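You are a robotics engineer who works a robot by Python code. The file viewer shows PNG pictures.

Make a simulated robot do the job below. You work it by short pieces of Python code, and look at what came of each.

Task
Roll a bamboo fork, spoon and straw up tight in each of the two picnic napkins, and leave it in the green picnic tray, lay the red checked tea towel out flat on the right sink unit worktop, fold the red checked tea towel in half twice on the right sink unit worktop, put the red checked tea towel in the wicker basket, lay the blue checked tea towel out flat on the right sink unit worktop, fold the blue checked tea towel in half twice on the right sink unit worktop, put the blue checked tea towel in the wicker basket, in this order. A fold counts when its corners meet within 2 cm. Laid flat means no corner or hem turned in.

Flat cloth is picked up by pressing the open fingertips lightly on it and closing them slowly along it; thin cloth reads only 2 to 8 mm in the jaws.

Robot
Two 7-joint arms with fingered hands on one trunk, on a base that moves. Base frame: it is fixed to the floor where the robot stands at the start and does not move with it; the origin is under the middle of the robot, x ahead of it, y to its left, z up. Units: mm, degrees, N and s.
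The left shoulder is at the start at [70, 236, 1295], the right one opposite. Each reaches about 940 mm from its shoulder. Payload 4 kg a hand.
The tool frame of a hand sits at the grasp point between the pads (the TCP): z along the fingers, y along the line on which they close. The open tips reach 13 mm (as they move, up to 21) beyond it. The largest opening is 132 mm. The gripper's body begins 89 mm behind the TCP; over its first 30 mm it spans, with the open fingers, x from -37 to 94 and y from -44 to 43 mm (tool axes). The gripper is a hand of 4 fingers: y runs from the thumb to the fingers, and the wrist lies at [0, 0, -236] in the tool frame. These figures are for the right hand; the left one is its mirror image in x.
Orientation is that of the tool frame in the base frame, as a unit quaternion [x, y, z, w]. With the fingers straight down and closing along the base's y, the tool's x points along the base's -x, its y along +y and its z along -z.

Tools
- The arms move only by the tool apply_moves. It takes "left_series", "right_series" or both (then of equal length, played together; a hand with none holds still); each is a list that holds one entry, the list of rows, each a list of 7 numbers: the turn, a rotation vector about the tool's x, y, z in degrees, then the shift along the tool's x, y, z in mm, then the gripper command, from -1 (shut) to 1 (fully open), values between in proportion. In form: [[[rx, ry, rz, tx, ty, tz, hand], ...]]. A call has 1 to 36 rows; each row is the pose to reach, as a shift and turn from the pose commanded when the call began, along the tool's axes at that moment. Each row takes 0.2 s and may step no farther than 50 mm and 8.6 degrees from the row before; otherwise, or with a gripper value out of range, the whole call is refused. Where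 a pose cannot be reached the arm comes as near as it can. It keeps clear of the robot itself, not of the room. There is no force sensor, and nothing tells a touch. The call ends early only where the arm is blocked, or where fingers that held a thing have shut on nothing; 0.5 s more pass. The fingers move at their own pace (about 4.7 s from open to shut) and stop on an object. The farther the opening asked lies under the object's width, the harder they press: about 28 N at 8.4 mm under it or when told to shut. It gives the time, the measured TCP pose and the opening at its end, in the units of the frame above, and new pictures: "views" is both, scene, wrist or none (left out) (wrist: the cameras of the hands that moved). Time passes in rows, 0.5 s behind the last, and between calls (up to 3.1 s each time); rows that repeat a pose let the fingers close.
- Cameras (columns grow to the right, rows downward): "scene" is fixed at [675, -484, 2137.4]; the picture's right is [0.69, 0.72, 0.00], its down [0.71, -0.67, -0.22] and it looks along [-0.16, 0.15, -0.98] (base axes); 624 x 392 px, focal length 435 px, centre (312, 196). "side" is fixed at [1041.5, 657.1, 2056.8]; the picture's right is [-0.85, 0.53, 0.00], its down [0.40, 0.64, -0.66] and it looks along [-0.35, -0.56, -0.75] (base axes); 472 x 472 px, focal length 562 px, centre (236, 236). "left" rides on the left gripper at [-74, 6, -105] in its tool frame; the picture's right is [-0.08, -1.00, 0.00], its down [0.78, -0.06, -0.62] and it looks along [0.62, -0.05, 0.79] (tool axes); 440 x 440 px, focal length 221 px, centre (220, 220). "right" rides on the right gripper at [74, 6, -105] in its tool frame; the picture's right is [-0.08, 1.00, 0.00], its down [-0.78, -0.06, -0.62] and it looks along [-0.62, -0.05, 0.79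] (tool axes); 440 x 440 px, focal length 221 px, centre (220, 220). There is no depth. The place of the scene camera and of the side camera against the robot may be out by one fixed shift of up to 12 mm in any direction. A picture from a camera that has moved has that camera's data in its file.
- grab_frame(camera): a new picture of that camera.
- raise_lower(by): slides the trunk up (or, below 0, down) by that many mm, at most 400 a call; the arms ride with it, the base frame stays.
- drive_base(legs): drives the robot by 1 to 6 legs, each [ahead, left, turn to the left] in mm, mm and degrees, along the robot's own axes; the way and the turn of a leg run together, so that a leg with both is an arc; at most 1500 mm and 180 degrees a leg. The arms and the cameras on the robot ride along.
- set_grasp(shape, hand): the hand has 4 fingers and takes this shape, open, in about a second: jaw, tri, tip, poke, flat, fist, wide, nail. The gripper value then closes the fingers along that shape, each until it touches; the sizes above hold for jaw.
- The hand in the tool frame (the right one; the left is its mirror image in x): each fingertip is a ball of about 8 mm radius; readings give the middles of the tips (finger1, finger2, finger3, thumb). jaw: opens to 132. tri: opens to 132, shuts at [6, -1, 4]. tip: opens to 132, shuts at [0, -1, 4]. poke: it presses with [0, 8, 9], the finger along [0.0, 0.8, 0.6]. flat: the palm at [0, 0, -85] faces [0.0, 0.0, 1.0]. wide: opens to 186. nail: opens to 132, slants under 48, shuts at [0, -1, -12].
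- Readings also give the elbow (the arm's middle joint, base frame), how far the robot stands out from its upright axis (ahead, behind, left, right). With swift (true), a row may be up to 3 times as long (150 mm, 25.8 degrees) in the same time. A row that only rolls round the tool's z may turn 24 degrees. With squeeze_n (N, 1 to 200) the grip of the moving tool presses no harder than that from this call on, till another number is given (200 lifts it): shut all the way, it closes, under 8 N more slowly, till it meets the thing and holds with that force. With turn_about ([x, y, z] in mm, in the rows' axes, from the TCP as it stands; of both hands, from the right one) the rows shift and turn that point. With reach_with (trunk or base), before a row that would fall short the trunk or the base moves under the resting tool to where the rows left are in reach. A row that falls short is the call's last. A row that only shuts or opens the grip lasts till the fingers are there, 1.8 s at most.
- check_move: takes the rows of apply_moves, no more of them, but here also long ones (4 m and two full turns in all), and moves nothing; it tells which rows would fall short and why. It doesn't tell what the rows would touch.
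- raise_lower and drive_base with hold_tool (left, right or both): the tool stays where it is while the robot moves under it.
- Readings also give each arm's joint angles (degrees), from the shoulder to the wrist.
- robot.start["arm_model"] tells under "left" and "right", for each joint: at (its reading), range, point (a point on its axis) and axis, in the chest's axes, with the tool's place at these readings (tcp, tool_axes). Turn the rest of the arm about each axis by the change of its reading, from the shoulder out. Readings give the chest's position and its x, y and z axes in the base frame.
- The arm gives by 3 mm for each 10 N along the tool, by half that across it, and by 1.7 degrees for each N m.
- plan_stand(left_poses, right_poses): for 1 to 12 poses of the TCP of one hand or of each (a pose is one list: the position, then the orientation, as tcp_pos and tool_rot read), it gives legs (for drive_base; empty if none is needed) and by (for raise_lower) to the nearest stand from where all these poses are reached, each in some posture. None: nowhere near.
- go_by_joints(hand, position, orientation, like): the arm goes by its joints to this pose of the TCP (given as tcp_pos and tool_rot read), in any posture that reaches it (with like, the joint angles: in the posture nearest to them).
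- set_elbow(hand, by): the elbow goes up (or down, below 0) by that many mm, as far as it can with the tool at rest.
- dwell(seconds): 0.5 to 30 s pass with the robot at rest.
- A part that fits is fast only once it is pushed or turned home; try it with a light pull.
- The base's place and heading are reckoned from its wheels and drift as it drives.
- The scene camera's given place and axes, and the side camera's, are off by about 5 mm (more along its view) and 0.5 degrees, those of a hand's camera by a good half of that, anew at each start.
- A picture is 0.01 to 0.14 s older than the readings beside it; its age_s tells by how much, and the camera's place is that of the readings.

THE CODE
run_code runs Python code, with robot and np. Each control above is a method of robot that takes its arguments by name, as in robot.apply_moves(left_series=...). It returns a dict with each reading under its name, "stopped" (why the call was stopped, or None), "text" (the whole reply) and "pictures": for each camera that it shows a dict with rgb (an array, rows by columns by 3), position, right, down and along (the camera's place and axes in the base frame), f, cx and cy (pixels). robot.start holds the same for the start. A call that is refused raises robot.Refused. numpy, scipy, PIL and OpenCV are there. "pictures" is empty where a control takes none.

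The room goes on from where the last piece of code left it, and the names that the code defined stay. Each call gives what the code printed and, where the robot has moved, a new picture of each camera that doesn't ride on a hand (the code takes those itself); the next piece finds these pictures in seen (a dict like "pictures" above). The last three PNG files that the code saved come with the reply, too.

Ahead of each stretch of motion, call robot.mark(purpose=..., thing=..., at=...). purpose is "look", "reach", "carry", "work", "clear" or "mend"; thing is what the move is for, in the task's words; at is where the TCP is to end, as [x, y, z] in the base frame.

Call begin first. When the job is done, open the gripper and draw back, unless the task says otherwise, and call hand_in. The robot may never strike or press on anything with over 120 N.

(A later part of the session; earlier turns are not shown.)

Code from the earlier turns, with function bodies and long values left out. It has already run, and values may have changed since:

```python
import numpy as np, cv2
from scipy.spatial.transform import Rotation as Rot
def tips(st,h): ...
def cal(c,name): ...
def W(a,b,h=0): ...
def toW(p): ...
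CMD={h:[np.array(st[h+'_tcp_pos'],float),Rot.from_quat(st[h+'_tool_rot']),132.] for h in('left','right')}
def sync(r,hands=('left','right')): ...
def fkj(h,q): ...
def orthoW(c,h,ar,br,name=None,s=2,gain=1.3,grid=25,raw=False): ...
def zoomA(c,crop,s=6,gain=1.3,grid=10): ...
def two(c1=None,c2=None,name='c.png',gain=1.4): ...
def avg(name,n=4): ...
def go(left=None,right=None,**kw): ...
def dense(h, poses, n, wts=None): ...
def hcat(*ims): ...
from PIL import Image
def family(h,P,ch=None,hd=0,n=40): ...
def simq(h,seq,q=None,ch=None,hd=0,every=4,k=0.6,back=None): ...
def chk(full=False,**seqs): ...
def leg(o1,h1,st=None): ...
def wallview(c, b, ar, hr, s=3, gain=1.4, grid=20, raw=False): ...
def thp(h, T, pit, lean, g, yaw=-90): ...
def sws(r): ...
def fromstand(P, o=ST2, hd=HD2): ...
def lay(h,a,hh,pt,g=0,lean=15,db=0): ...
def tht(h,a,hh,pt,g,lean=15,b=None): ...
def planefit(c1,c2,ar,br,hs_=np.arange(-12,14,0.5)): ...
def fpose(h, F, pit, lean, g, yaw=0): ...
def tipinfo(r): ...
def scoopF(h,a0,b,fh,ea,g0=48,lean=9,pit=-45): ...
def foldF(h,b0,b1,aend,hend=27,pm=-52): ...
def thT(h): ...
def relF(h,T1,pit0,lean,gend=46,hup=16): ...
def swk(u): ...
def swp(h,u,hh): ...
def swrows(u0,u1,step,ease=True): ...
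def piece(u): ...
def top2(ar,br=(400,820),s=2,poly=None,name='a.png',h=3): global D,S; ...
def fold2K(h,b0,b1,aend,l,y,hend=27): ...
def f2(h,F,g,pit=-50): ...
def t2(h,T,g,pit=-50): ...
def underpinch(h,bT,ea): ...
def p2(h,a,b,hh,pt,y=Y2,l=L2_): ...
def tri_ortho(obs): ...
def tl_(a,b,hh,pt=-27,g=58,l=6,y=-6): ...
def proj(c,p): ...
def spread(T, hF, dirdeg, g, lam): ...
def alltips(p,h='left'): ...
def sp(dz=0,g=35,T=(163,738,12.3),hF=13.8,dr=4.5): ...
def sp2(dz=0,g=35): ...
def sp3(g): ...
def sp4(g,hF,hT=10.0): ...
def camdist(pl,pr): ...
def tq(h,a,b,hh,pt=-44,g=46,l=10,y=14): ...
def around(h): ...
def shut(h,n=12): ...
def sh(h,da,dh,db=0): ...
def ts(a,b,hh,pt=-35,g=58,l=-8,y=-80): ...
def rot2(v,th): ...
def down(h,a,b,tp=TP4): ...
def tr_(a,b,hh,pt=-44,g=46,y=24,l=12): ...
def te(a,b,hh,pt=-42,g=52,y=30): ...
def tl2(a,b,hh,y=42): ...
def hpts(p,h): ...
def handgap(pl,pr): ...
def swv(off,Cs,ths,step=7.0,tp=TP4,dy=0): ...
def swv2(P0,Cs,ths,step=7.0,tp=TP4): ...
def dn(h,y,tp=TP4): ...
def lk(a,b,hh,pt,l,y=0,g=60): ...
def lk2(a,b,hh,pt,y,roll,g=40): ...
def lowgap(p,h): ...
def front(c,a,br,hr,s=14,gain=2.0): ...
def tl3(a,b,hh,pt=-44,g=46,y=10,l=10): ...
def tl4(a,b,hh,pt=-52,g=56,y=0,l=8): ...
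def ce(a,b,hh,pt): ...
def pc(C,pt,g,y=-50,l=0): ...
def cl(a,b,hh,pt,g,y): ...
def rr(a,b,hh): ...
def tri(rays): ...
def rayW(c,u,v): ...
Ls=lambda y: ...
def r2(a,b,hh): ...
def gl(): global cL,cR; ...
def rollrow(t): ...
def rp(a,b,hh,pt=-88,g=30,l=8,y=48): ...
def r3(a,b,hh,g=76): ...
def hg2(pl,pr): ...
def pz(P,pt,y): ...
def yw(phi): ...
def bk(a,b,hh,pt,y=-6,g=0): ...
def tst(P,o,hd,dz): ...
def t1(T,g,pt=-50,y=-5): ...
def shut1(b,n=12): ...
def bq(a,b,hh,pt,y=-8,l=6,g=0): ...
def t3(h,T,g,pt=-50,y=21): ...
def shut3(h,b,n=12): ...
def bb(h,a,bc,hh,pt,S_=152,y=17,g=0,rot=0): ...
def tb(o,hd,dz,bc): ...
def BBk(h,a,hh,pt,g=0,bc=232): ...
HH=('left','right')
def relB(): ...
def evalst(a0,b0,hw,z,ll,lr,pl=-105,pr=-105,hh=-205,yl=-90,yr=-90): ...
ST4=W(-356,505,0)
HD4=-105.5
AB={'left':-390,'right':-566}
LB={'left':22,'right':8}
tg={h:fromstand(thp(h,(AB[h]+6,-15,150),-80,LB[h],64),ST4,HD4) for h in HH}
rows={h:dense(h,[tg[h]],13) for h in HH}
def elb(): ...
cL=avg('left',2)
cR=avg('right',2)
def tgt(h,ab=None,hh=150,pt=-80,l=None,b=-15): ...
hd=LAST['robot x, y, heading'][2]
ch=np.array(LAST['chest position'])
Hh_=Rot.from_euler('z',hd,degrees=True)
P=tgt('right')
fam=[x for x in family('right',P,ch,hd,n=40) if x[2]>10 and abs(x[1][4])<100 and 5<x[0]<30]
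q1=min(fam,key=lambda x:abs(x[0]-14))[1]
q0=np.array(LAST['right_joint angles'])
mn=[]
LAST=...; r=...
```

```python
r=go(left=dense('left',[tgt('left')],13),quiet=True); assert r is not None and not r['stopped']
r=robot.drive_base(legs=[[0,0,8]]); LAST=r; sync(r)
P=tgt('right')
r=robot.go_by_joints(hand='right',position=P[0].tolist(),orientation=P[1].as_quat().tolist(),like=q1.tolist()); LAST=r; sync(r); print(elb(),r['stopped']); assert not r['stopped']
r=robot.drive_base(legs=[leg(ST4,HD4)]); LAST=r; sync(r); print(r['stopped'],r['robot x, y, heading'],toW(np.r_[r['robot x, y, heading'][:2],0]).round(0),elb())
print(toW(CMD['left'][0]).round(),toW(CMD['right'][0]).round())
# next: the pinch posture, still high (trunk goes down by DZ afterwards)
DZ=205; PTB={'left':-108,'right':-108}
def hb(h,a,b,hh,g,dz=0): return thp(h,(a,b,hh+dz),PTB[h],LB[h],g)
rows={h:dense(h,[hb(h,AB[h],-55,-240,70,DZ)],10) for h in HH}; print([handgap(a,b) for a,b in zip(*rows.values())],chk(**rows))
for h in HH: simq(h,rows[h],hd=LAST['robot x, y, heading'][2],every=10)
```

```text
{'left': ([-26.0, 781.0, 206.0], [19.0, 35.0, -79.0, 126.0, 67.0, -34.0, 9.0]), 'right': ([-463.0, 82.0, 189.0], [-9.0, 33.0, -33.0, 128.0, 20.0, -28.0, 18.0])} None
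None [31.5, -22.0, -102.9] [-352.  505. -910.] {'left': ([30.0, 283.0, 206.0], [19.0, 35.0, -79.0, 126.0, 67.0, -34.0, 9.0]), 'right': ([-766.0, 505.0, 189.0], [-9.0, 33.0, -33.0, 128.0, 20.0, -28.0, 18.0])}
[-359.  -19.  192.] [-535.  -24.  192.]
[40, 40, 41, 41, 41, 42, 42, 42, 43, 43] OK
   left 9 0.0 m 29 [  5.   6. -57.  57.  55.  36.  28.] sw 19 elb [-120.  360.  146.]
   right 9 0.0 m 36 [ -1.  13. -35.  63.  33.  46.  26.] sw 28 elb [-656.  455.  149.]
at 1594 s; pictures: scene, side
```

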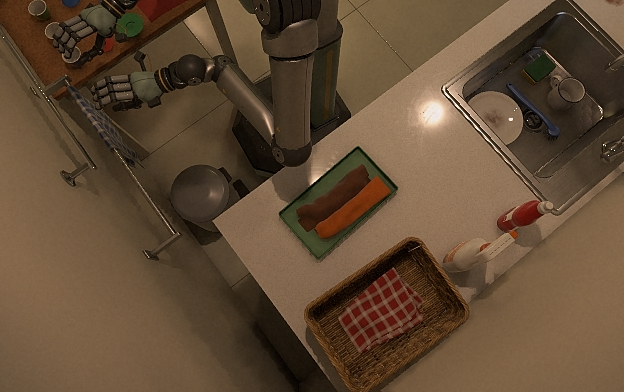

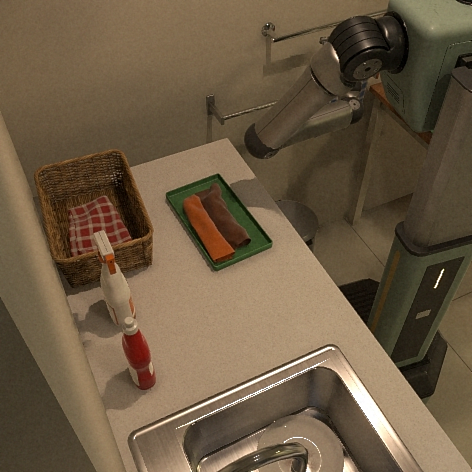

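```python
r=go(**rows); print(elb())
for h,lim in(('left',-105),('right',-650)):
    a=toW(LAST[h+'_elbow'])[0]
    if (h=='left' and a>lim) or (h=='right' and a<lim):
        r=robot.set_elbow(hand=h,by=-25); LAST=r; print(h,elb())
cL=avg('left',2); cR=avg('right',2)
Image.fromarray(hcat(wallview(cL,-100,(-640,-320),(-240,40),s=2.8,gain=2),wallview(cR,-100,(-640,-320),(-240,40),s=2.8,gain=2))).save('a.png'); two(cR,cL)
```

```text
left W [-388.7  -37.     7.1] err [-0.2  0.5  0.4] rot err [0.2 0.1 0. ] gap 68.4 jaw
   tips [[-23.6, 41.9, 5.0], [-0.3, 42.3, 5.1], [23.8, 41.8, 4.8], [-0.3, -44.0, 3.4]] tip h [ 45.7  48.8  51.  -33.9]
   q [11.0, 7.5, -73.0, 50.7, 69.8, 25.7, 40.3] elbow [242.0, -219.1, 1062.1]
right W [-566.6  -37.2    6.9] err [-0.1  0.2  0.3] rot err [-0.   0.2 -0.1] gap 68.6 jaw
   tips [[23.1, 42.9, 4.3], [0.1, 42.6, 5.6], [-22.4, 41.8, 5.2], [-0.4, -43.4, 3.8]] tip h [ 48.   49.1  49.3 -33.2]
   q [-2.5, 12.6, -33.1, 64.6, 30.0, 46.2, 23.2] elbow [-276.1, -35.9, 1058.9]
t 1596.3 chest [28.1, -24.2, 1402.2] stopped None
{'left': ([-123.0, 330.0, 152.0], [11.0, 8.0, -73.0, 51.0, 70.0, 26.0, 40.0]), 'right': ([-657.0, 461.0, 149.0], [-2.0, 13.0, -33.0, 65.0, 30.0, 46.0, 23.0])}
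right {'left': ([-123.0, 330.0, 152.0], [11.0, 8.0, -73.0, 51.0, 70.0, 26.0, 40.0]), 'right': ([-657.0, 461.0, 149.0], [-2.0, 13.0, -33.0, 65.0, 30.0, 46.0, 23.0])}
at 1597 s; pictures: scene, side, a.png, c.png
```

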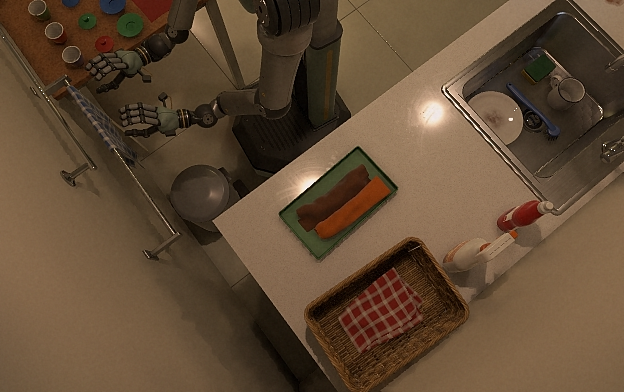

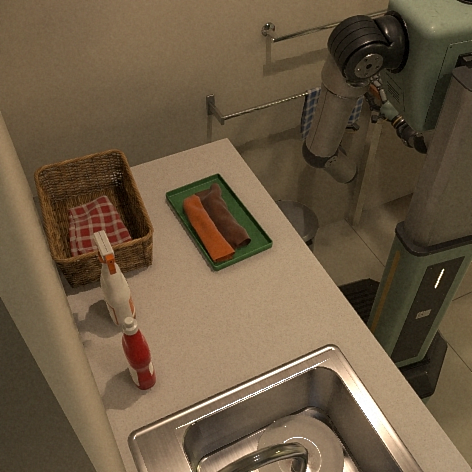

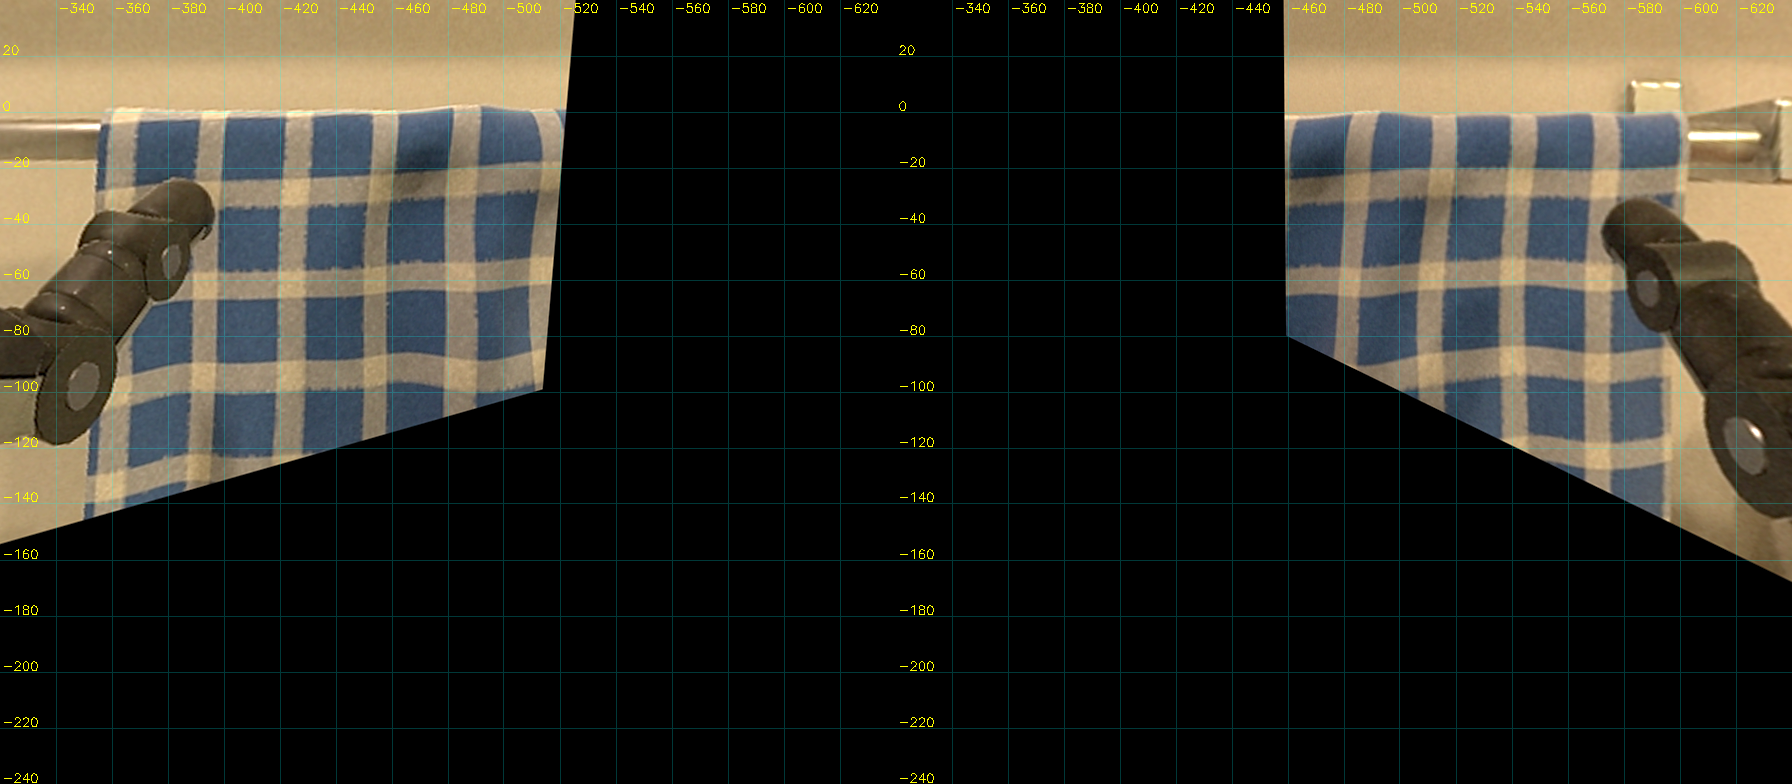

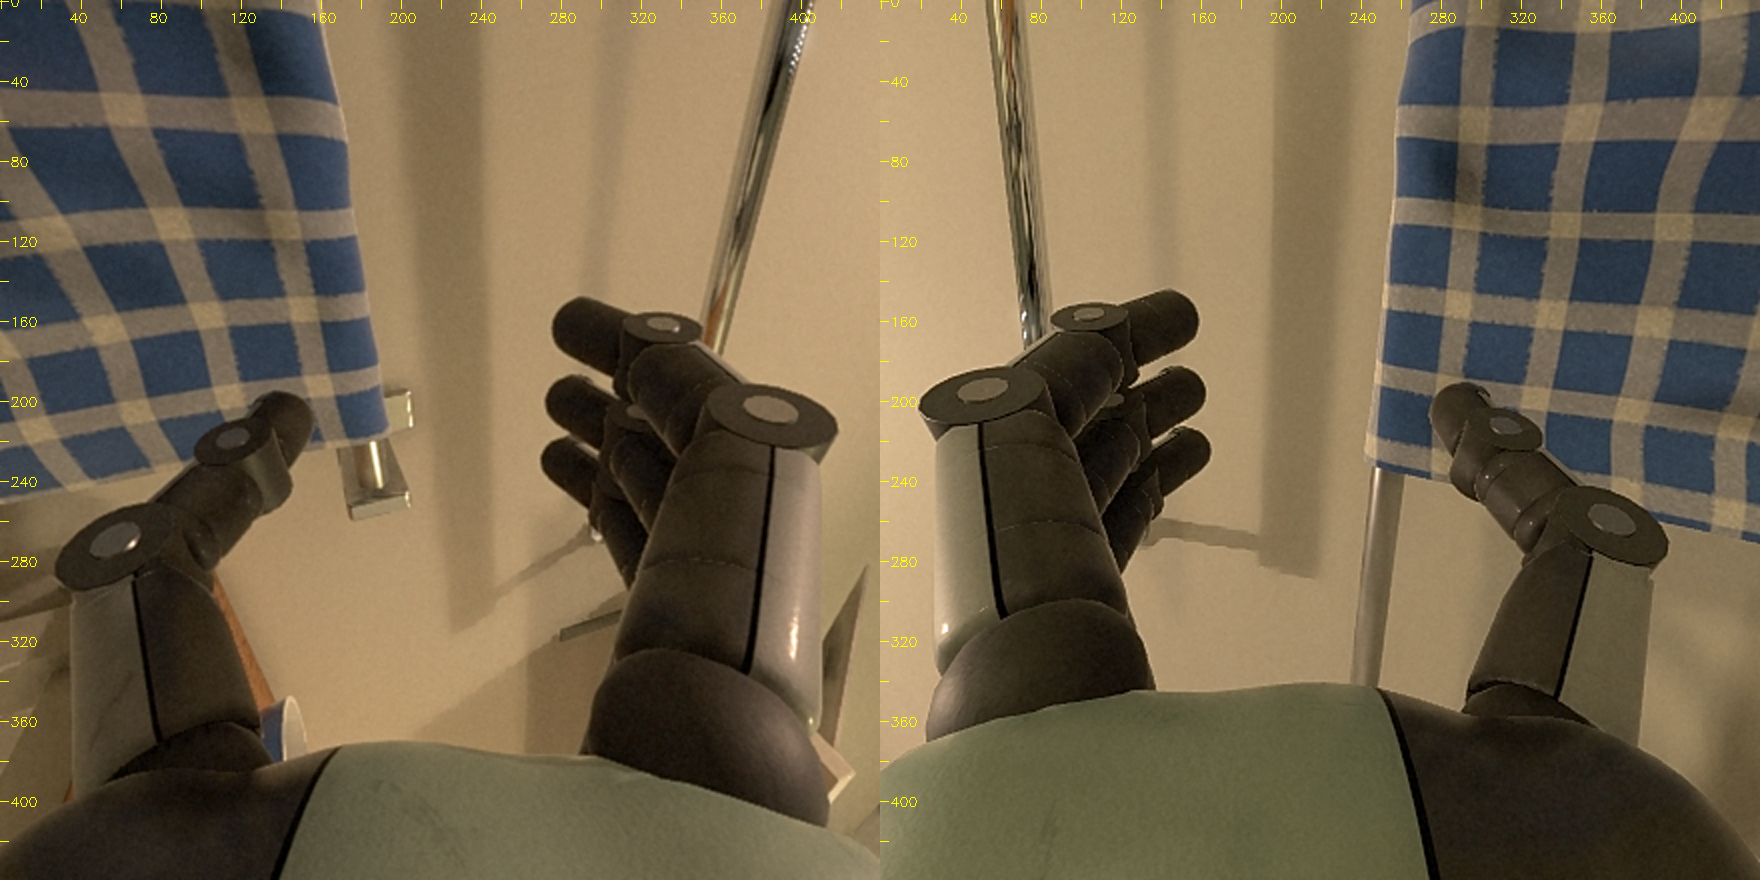

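```python
cL1,cR1=cL,cR
r=robot.raise_lower(by=-DZ); LAST=r; sync(r); print(r['stopped'],elb())
for h in HH: CMD[h][2]=70.0
cL=avg('left',3); cR=avg('right',3); print(toW(cL['position']).round(),toW(cR['position']).round(),toW(tips(LAST,'left')[3]).round(),toW(tips(LAST,'right')[3]).round())
Image.fromarray(hcat(wallview(cL,-100,(-500,-320),(-260,-130),s=5,gain=2,grid=10),wallview(cR,-100,(-630,-450),(-260,-130),s=5,gain=2,grid=10))).save('a.png'); two(cR,cL)
```

```text
None {'left': ([-122.0, 328.0, -53.0], [11.0, 8.0, -74.0, 51.0, 70.0, 25.0, 40.0]), 'right': ([-657.0, 459.0, -56.0], [-2.0, 13.0, -34.0, 65.0, 31.0, 46.0, 24.0])}
[-418.   84. -232.] [-507.   74. -228.] [-390.  -54. -239.] [-566.  -55. -238.]
at 1600 s; pictures: scene, side, a.png, c.png
```

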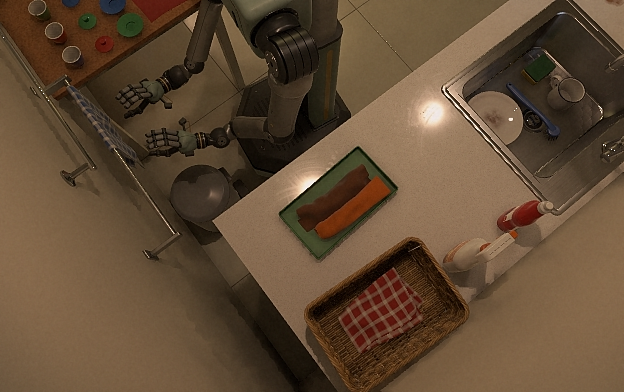

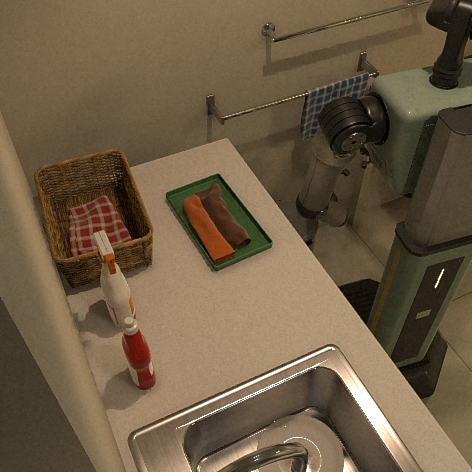

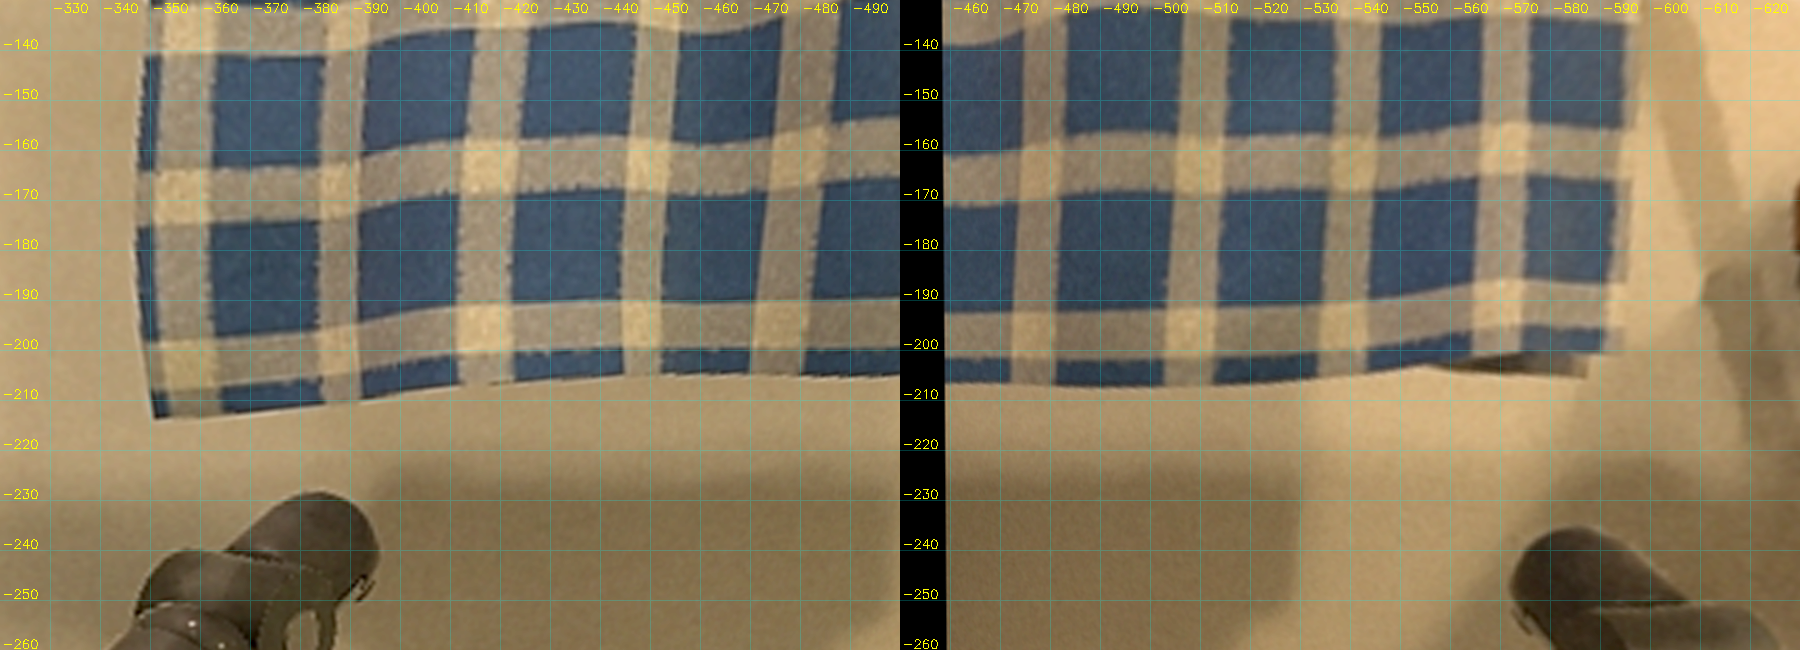

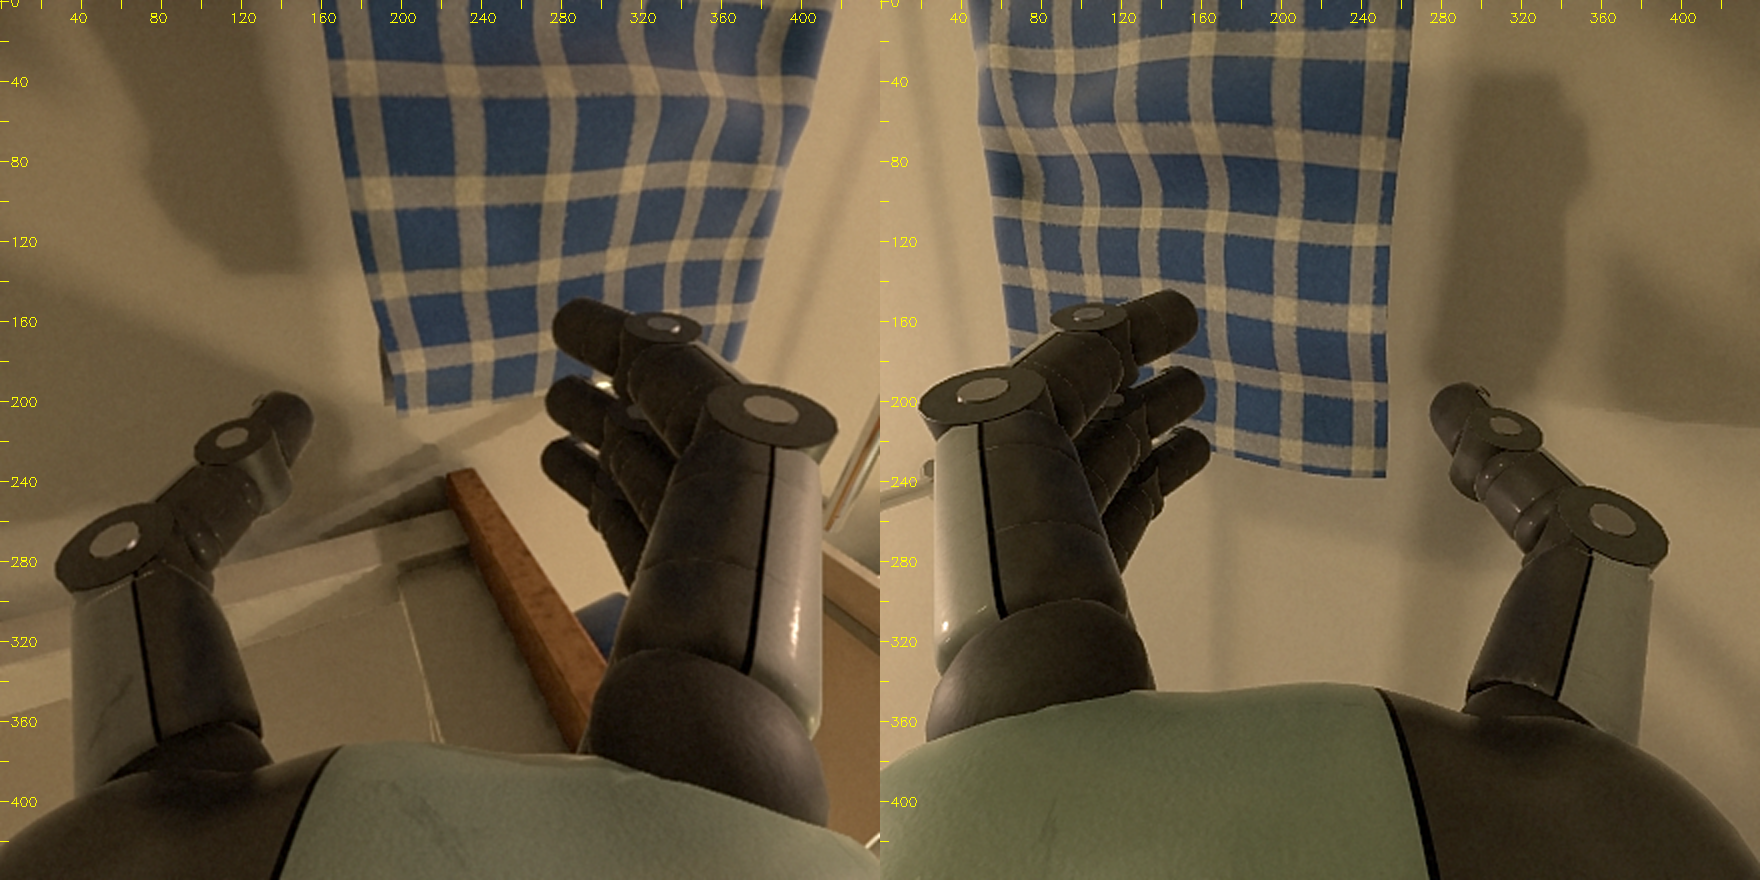

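```python
r=robot.raise_lower(by=DZ); LAST=r; sync(r)
for h in HH: CMD[h][2]=70.0
robot.mark(purpose='work',thing='blue checked tea towel',at=W(-386,-95,-20).tolist())
AB={'left':-388,'right':-563}
def onr(h,th,rad,pit): return thp(h,(AB[h],-108+rad*np.sin(np.radians(th)),-10.5+rad*np.cos(np.radians(th))),pit,LB[h],70)
rows={h:dense(h,[onr(h,55,42,-90),onr(h,20,27,-78),onr(h,15,15,-76)],9) for h in HH}
r=go(**rows,quiet=True); tipinfo(r)
rows={h:[onr(h,15,14.2,-76)]+[onr(h,th,14.2,-76) for th in np.linspace(15,135,11)[1:]]+[onr(h,135,24,-78)] for h in HH}
r=go(**{h:rows[h][:6] for h in HH},quiet=True); tipinfo(r)
r=go(**{h:rows[h][6:] for h in HH},quiet=True)
r=go(**{h:dense(h,[hb(h,AB[h],-58,-35,70)],6) for h in HH}); print(elb())
cL=avg('left',2); cR=avg('right',2)
Image.fromarray(hcat(wallview(cL,-100,(-640,-320),(-140,40),s=2.8,gain=2),wallview(cR,-100,(-640,-320),(-140,40),s=2.8,gain=2))).save('a.png')
```

```text
left [[-409.3, -116.7, 92.6], [-388.2, -125.2, 90.2], [-365.7, -133.6, 87.6], [-387.3, -103.0, 6.7]] gap 68.2 
    tool [[-23.2, 42.7, 4.8], [-0.3, 42.3, 5.1], [23.8, 41.8, 4.8], [-0.3, -44.0, 3.4]] err [0.6 0.8 1.7]
right [[-540.6, -121.1, 91.1], [-563.2, -125.4, 89.7], [-585.5, -127.8, 88.2], [-563.0, -102.4, 7.3]] gap 68.0 
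    tool [[23.1, 42.9, 4.3], [0.1, 42.6, 5.6], [-22.4, 41.8, 5.2], [0.4, -42.9, 2.9]] err [-0.4  1.3  1. ]
left [[-409.2, -108.2, 80.7], [-388.0, -116.7, 78.2], [-365.6, -125.0, 75.6], [-386.4, -92.7, -9.9]] gap 72.2 
    tool [[-23.2, 42.7, 4.8], [-0.3, 42.3, 5.1], [23.8, 41.8, 4.8], [0.4, -49.0, 2.7]] err [ 0.7 -0.4  0.6]
right [[-540.2, -112.8, 79.5], [-562.8, -117.0, 78.1], [-585.1, -119.4, 76.6], [-562.7, -94.7, -6.3]] gap 69.3 
    tool [[23.1, 42.9, 4.3], [0.1, 42.6, 5.6], [-22.4, 41.8, 5.2], [0.0, -44.6, 4.0]] err [ 0.1 -0.1  0.2]
left W [-386.3  -40.1    7.3] err [0.2 0.5 0.6] rot err [-0.3 -0.2  0.3] gap 69.5 jaw
   tips [[-23.2, 42.7, 4.8], [-0.3, 42.3, 5.1], [23.8, 41.8, 4.8], [-0.1, -45.3, 3.9]] tip h [ 46.4  48.9  51.3 -34.6]
   q [11.4, 7.7, -73.0, 50.3, 69.8, 26.1, 40.6] elbow [243.0, -222.1, 1062.0]
right W [-563.7  -39.7    6.6] err [-0.1  0.7  0. ] rot err [-0.  -0.   0.5] gap 69.3 jaw
   tips [[23.1, 42.9, 4.3], [0.1, 42.6, 5.6], [-22.4, 41.8, 5.2], [0.0, -44.6, 4.0]] tip h [ 47.9  48.8  48.7 -34.6]
   q [-2.2, 12.2, -33.1, 64.5, 30.0, 46.1, 23.5] elbow [-273.0, -38.0, 1058.0]
t 1610.8 chest [28.1, -24.5, 1401.3] stopped None
{'left': ([-121.0, 327.0, 152.0], [11.0, 8.0, -73.0, 50.0, 70.0, 26.0, 41.0]), 'right': ([-653.0, 459.0, 148.0], [-2.0, 12.0, -33.0, 64.0, 30.0, 46.0, 24.0])}
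at 1611 s; pictures: scene, side, a.png
```

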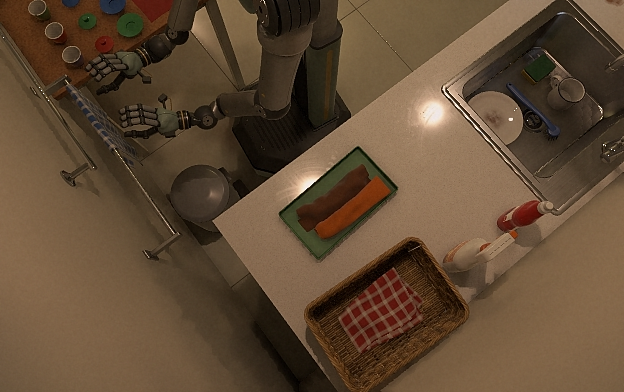

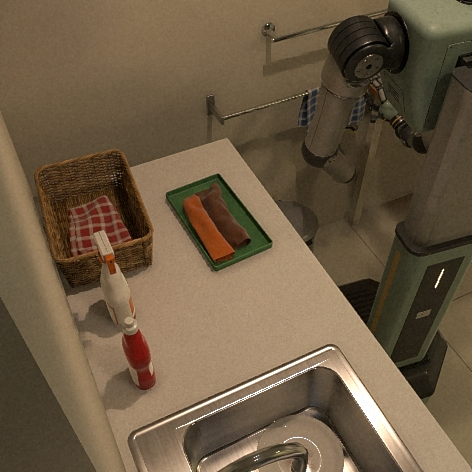

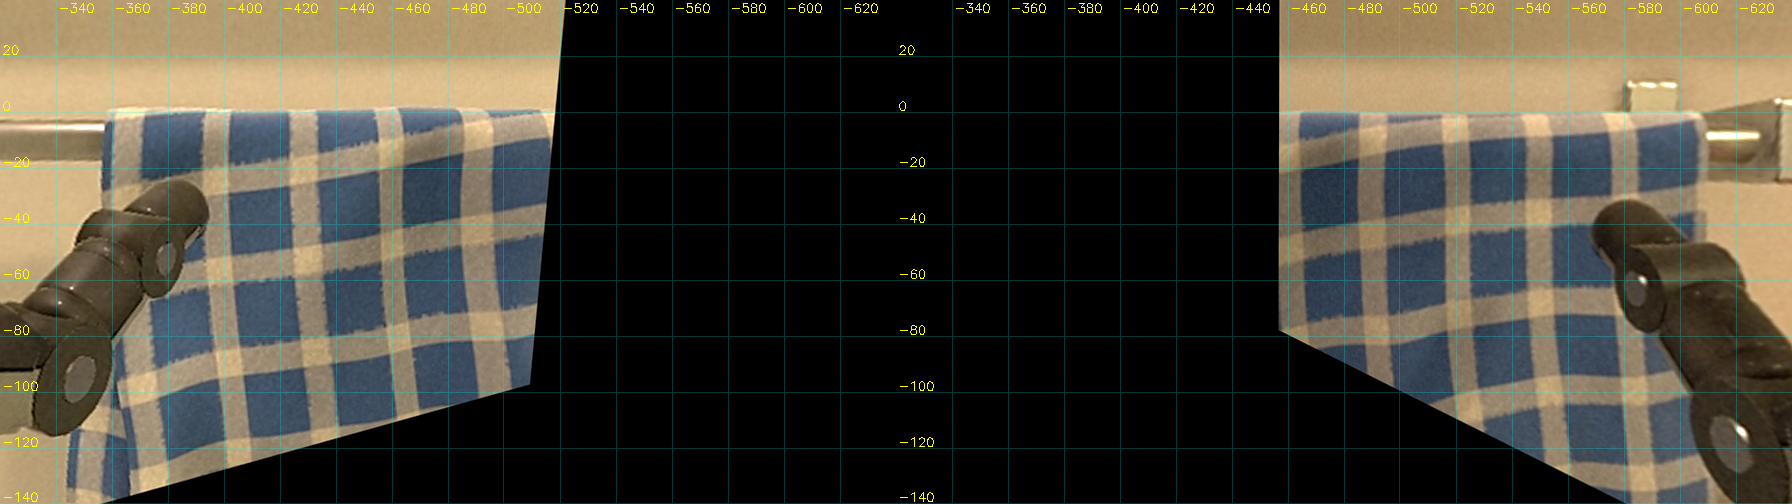

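```python
def onR(th,rad,pit=-76): return thp('right',(AB['right'],-111+rad*np.sin(np.radians(th)),-8.8+rad*np.cos(np.radians(th))),pit,LB['right'],70)
rows=dense('right',[onR(55,42,-90),onR(22,27,-78),onR(18,15)],9)+[onR(th,14) for th in np.linspace(18,118,10)]+[onR(118,25,-78)]
r=go(right=rows,quiet=True)
r=go(right=dense('right',[hb('right',AB['right'],-58,-35,70)],6),quiet=True)
cR1=avg('right',2); cL1=avg('left',2); print(elb())
r=robot.raise_lower(by=-222); LAST=r; sync(r); print(r['stopped'],elb())
for h in HH: CMD[h][2]=70.0
cL=avg('left',3); cR=avg('right',3); print(toW(cL['position']).round(),toW(cR['position']).round(),toW(tips(LAST,'left')[3]).round(),toW(tips(LAST,'right')[3]).round())
Image.fromarray(np.vstack([hcat(wallview(cL,-100,(-560,-320),(-280,-140),s=3.8,gain=2,grid=10),wallview(cR,-100,(-650,-410),(-280,-140),s=3.8,gain=2,grid=10)),hcat(wallview(cL1,-100,(-560,-320),(-100,20),s=3.8,gain=2,grid=10),wallview(cR1,-100,(-650,-410),(-100,20),s=3.8,gain=2,grid=10))])).save('a.png')
S=cal(avg('scene',3),'scene'); Image.fromarray(orthoW(S,-235,(-660,-300),(-200,0),s=3,gain=2.5,grid=20)).save('b.png')
```

```text
{'left': ([-121.0, 327.0, 152.0], [11.0, 8.0, -73.0, 50.0, 70.0, 26.0, 41.0]), 'right': ([-654.0, 457.0, 148.0], [-2.0, 12.0, -34.0, 64.0, 31.0, 46.0, 24.0])}
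None {'left': ([-123.0, 325.0, -69.0], [12.0, 8.0, -74.0, 50.0, 71.0, 25.0, 42.0]), 'right': ([-656.0, 456.0, -74.0], [-2.0, 12.0, -35.0, 64.0, 32.0, 46.0, 25.0])}
[-415.   80. -250.] [-504.   72. -244.] [-387.  -59. -257.] [-563.  -56. -257.]
at 1620 s; pictures: scene, side, a.png, b.png
```

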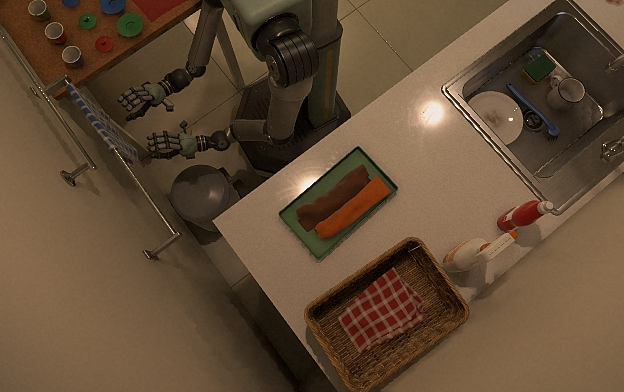

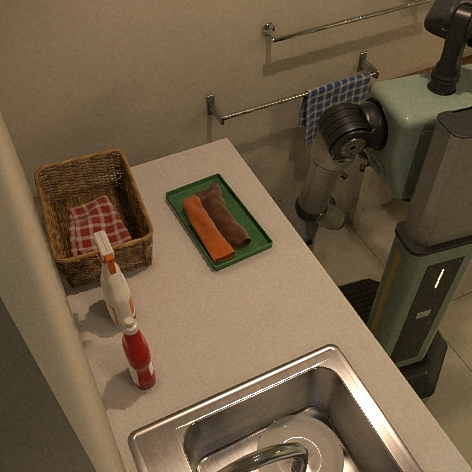

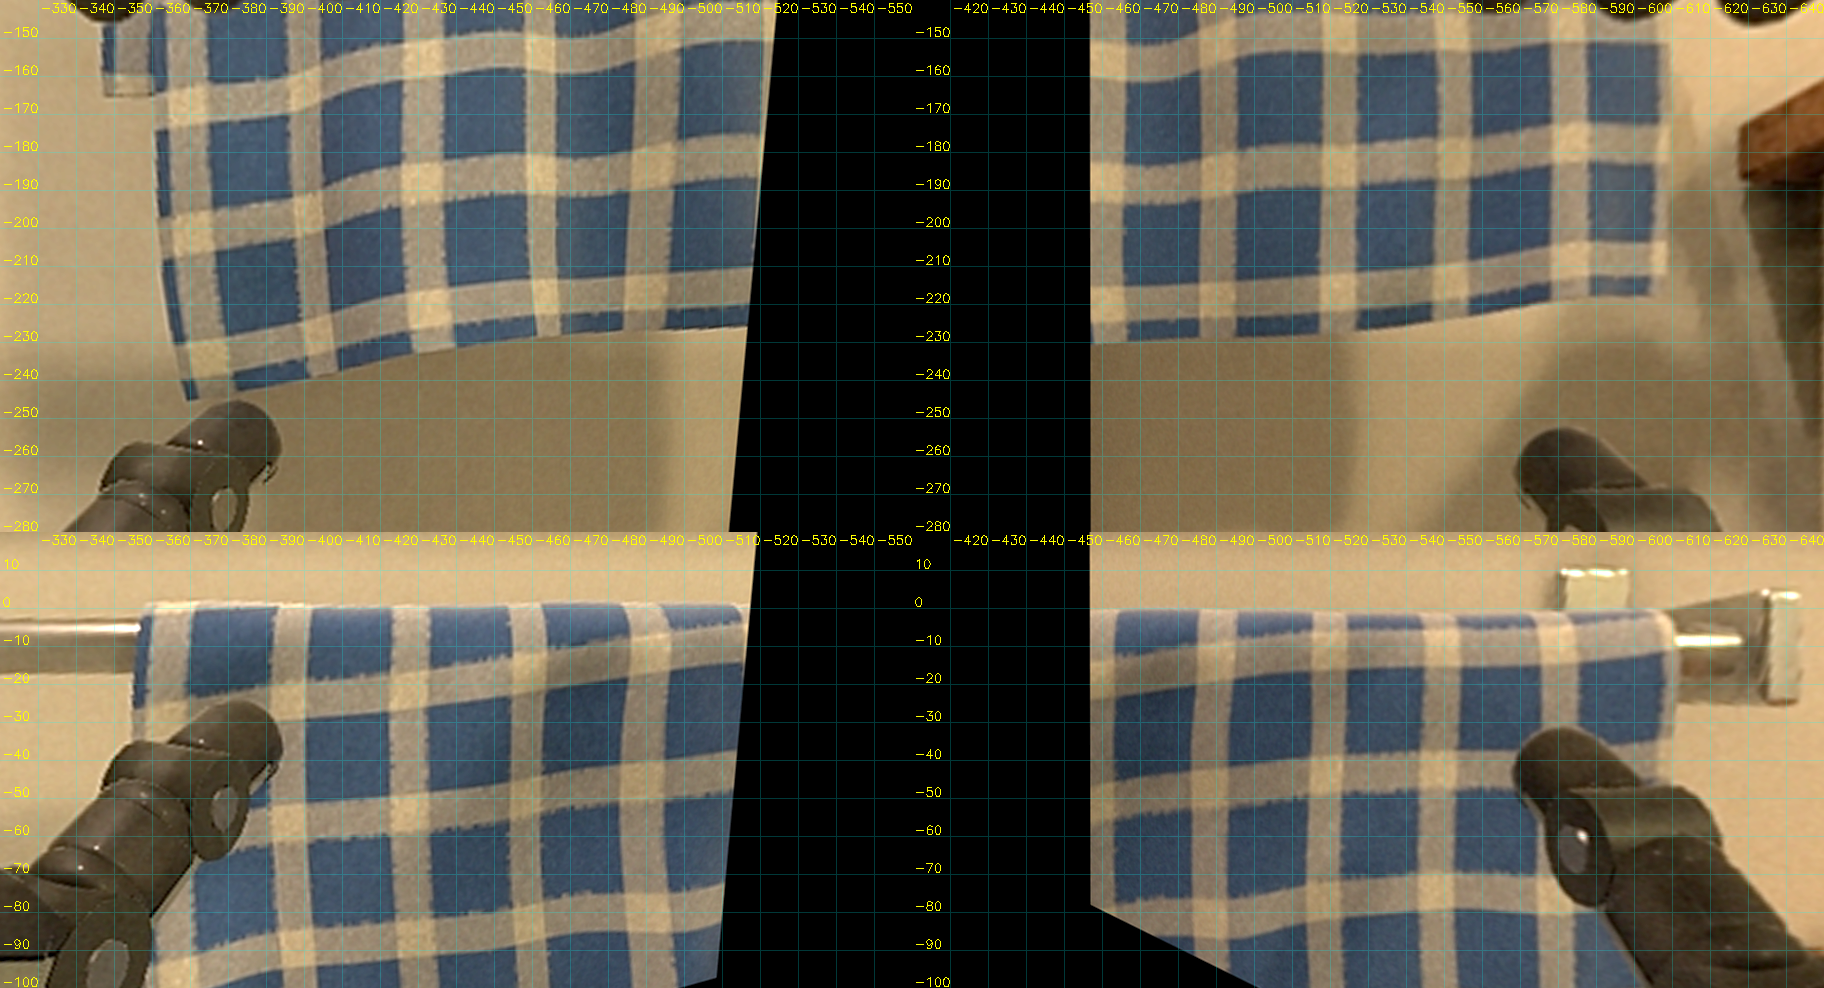

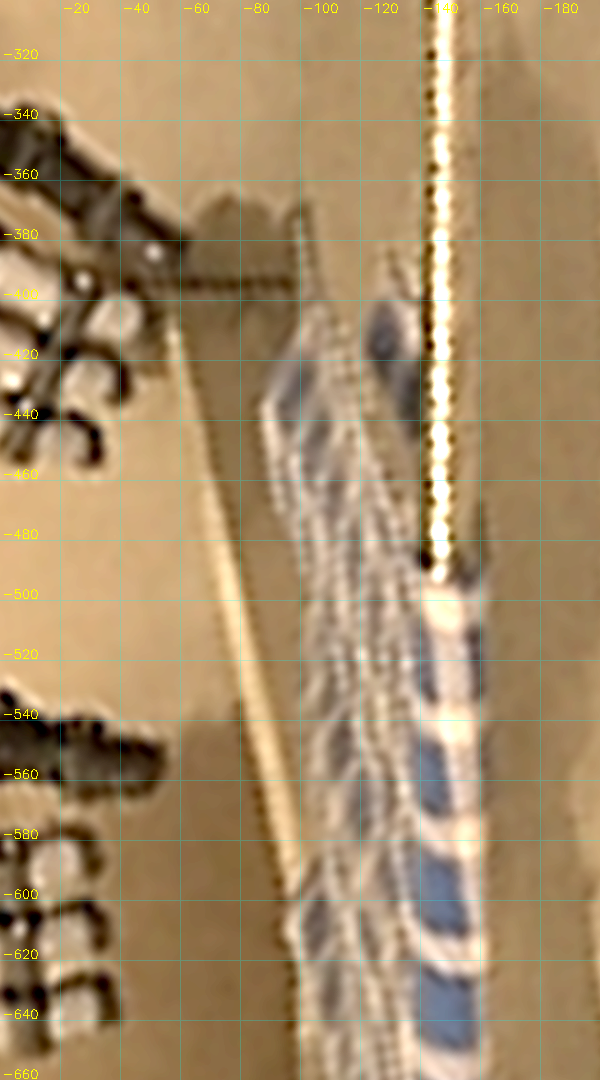

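```python
robot.mark(purpose='reach',thing='blue checked tea towel',at=W(-400,-107,-213).tolist())
HB={'left':(-400,-100,-241.5),'right':(-578,-111,-216.5)}; UP={'left':20,'right':18}
def hm(h,db,dh,g): a,b,hh=HB[h]; return hb(h,a,b+db,hh+dh,g)
rows={h:dense(h,[hm(h,20,-20,70),hm(h,-10,-19,70),hm(h,-23,-12,70),hm(h,-23,9,70)],10) for h in HH}
print([handgap(a,b) for a,b in zip(*rows.values())])
for h in HH: simq(h,rows[h],hd=LAST['robot x, y, heading'][2],every=10)
r=go(**rows); print(elb()); cL=avg('left',2); cR=avg('right',2); two(cR,cL)
```

```text
[42, 44, 46, 49, 49, 49, 49, 50, 50, 51]
   left 9 0.0 m 28 [ 11.   5. -54.  54.  49.  33.  27.] sw 25 elb [-133.  320.  -68.]
   right 9 0.0 m 37 [  7.  14. -36.  64.  30.  37.  27.] sw 33 elb [-671.  406.  -65.]
left W [-398.9 -105.3 -190.7] err [-0.4  0.3  0.1] rot err [ 0.  -0.  -0.3] gap 69.5 jaw
   tips [[-23.2, 42.7, 4.8], [-0.3, 42.3, 5.1], [23.8, 41.8, 4.8], [-0.1, -45.3, 3.9]] tip h [-151.3 -149.  -146.9 -232.7]
   q [17.9, 6.5, -71.5, 48.2, 64.2, 22.8, 41.3] elbow [227.1, -257.9, 851.0]
right W [-578.8 -117.4 -166.2] err [-0.2 -1.  -0.3] rot err [0.2 0.  0.1] gap 69.3 jaw
   tips [[23.1, 42.9, 4.3], [0.1, 42.6, 5.6], [-22.4, 41.8, 5.2], [0.3, -45.3, 3.4]] tip h [-125.  -123.9 -123.9 -208.3]
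   q [6.2, 14.2, -34.3, 66.0, 27.6, 36.9, 24.4] elbow [-296.0, -84.0, 843.8]
t 1622.7 chest [28.2, -24.7, 1179.6] stopped None
{'left': ([-134.0, 290.0, -59.0], [18.0, 6.0, -72.0, 48.0, 64.0, 23.0, 41.0]), 'right': ([-672.0, 411.0, -66.0], [6.0, 14.0, -34.0, 66.0, 28.0, 37.0, 24.0])}
at 1623 s; pictures: scene, side, c.png
```

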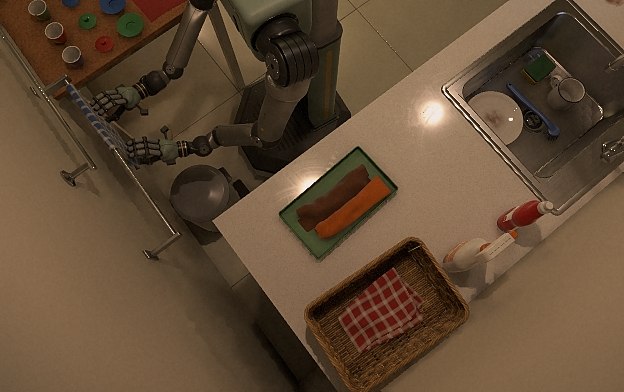

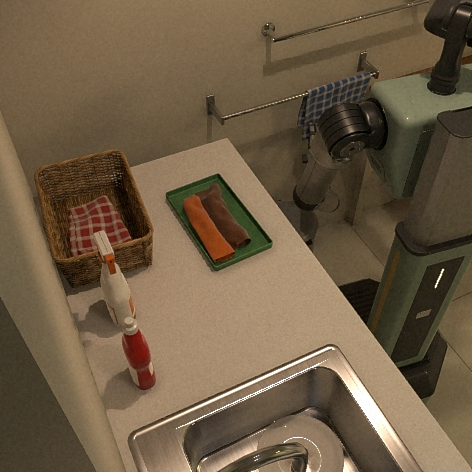

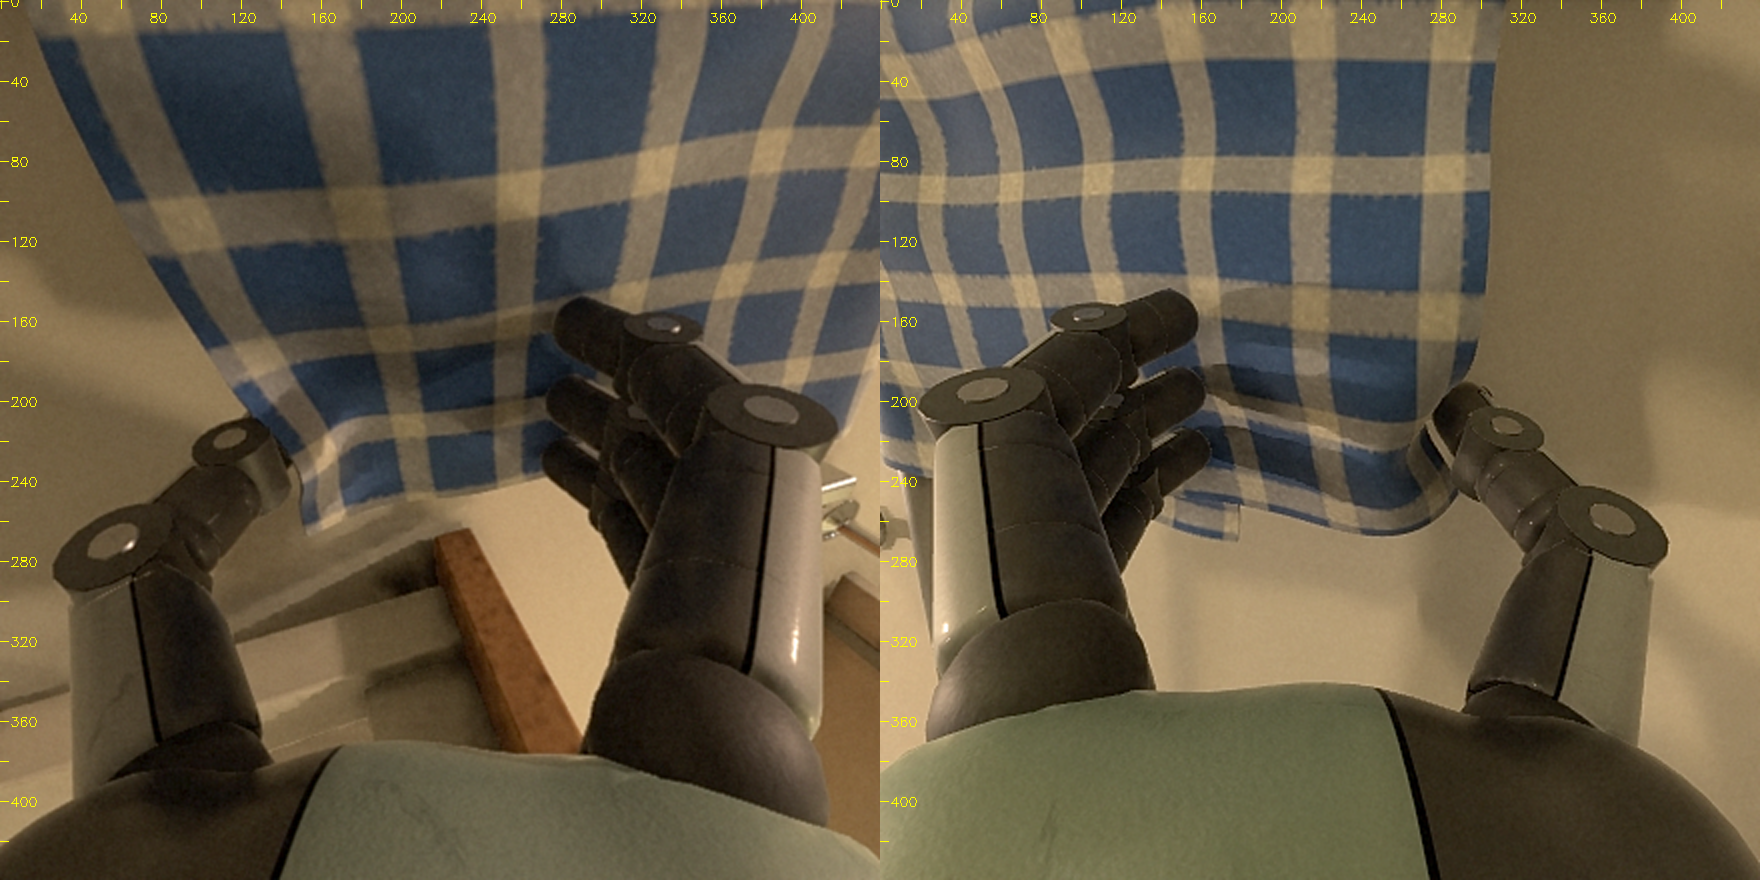

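```python
r=go(left=dense('left',[hm('left',-22,-18,70),hm('left',-39,-19,70),hm('left',-41,-5,70),hm('left',-36,9,70)],8),quiet=True)
cL=avg('left',2); Image.fromarray(zoomA(cL,(120,100,380,320),4,1.8,20)).save('g.png'); print(toW(tips(LAST,'left')).round())
```

```text
[[-422. -101. -151.]
 [-400. -110. -149.]
 [-379. -118. -145.]
 [-400. -136. -233.]]
at 1625 s; pictures: scene, side, g.png
```

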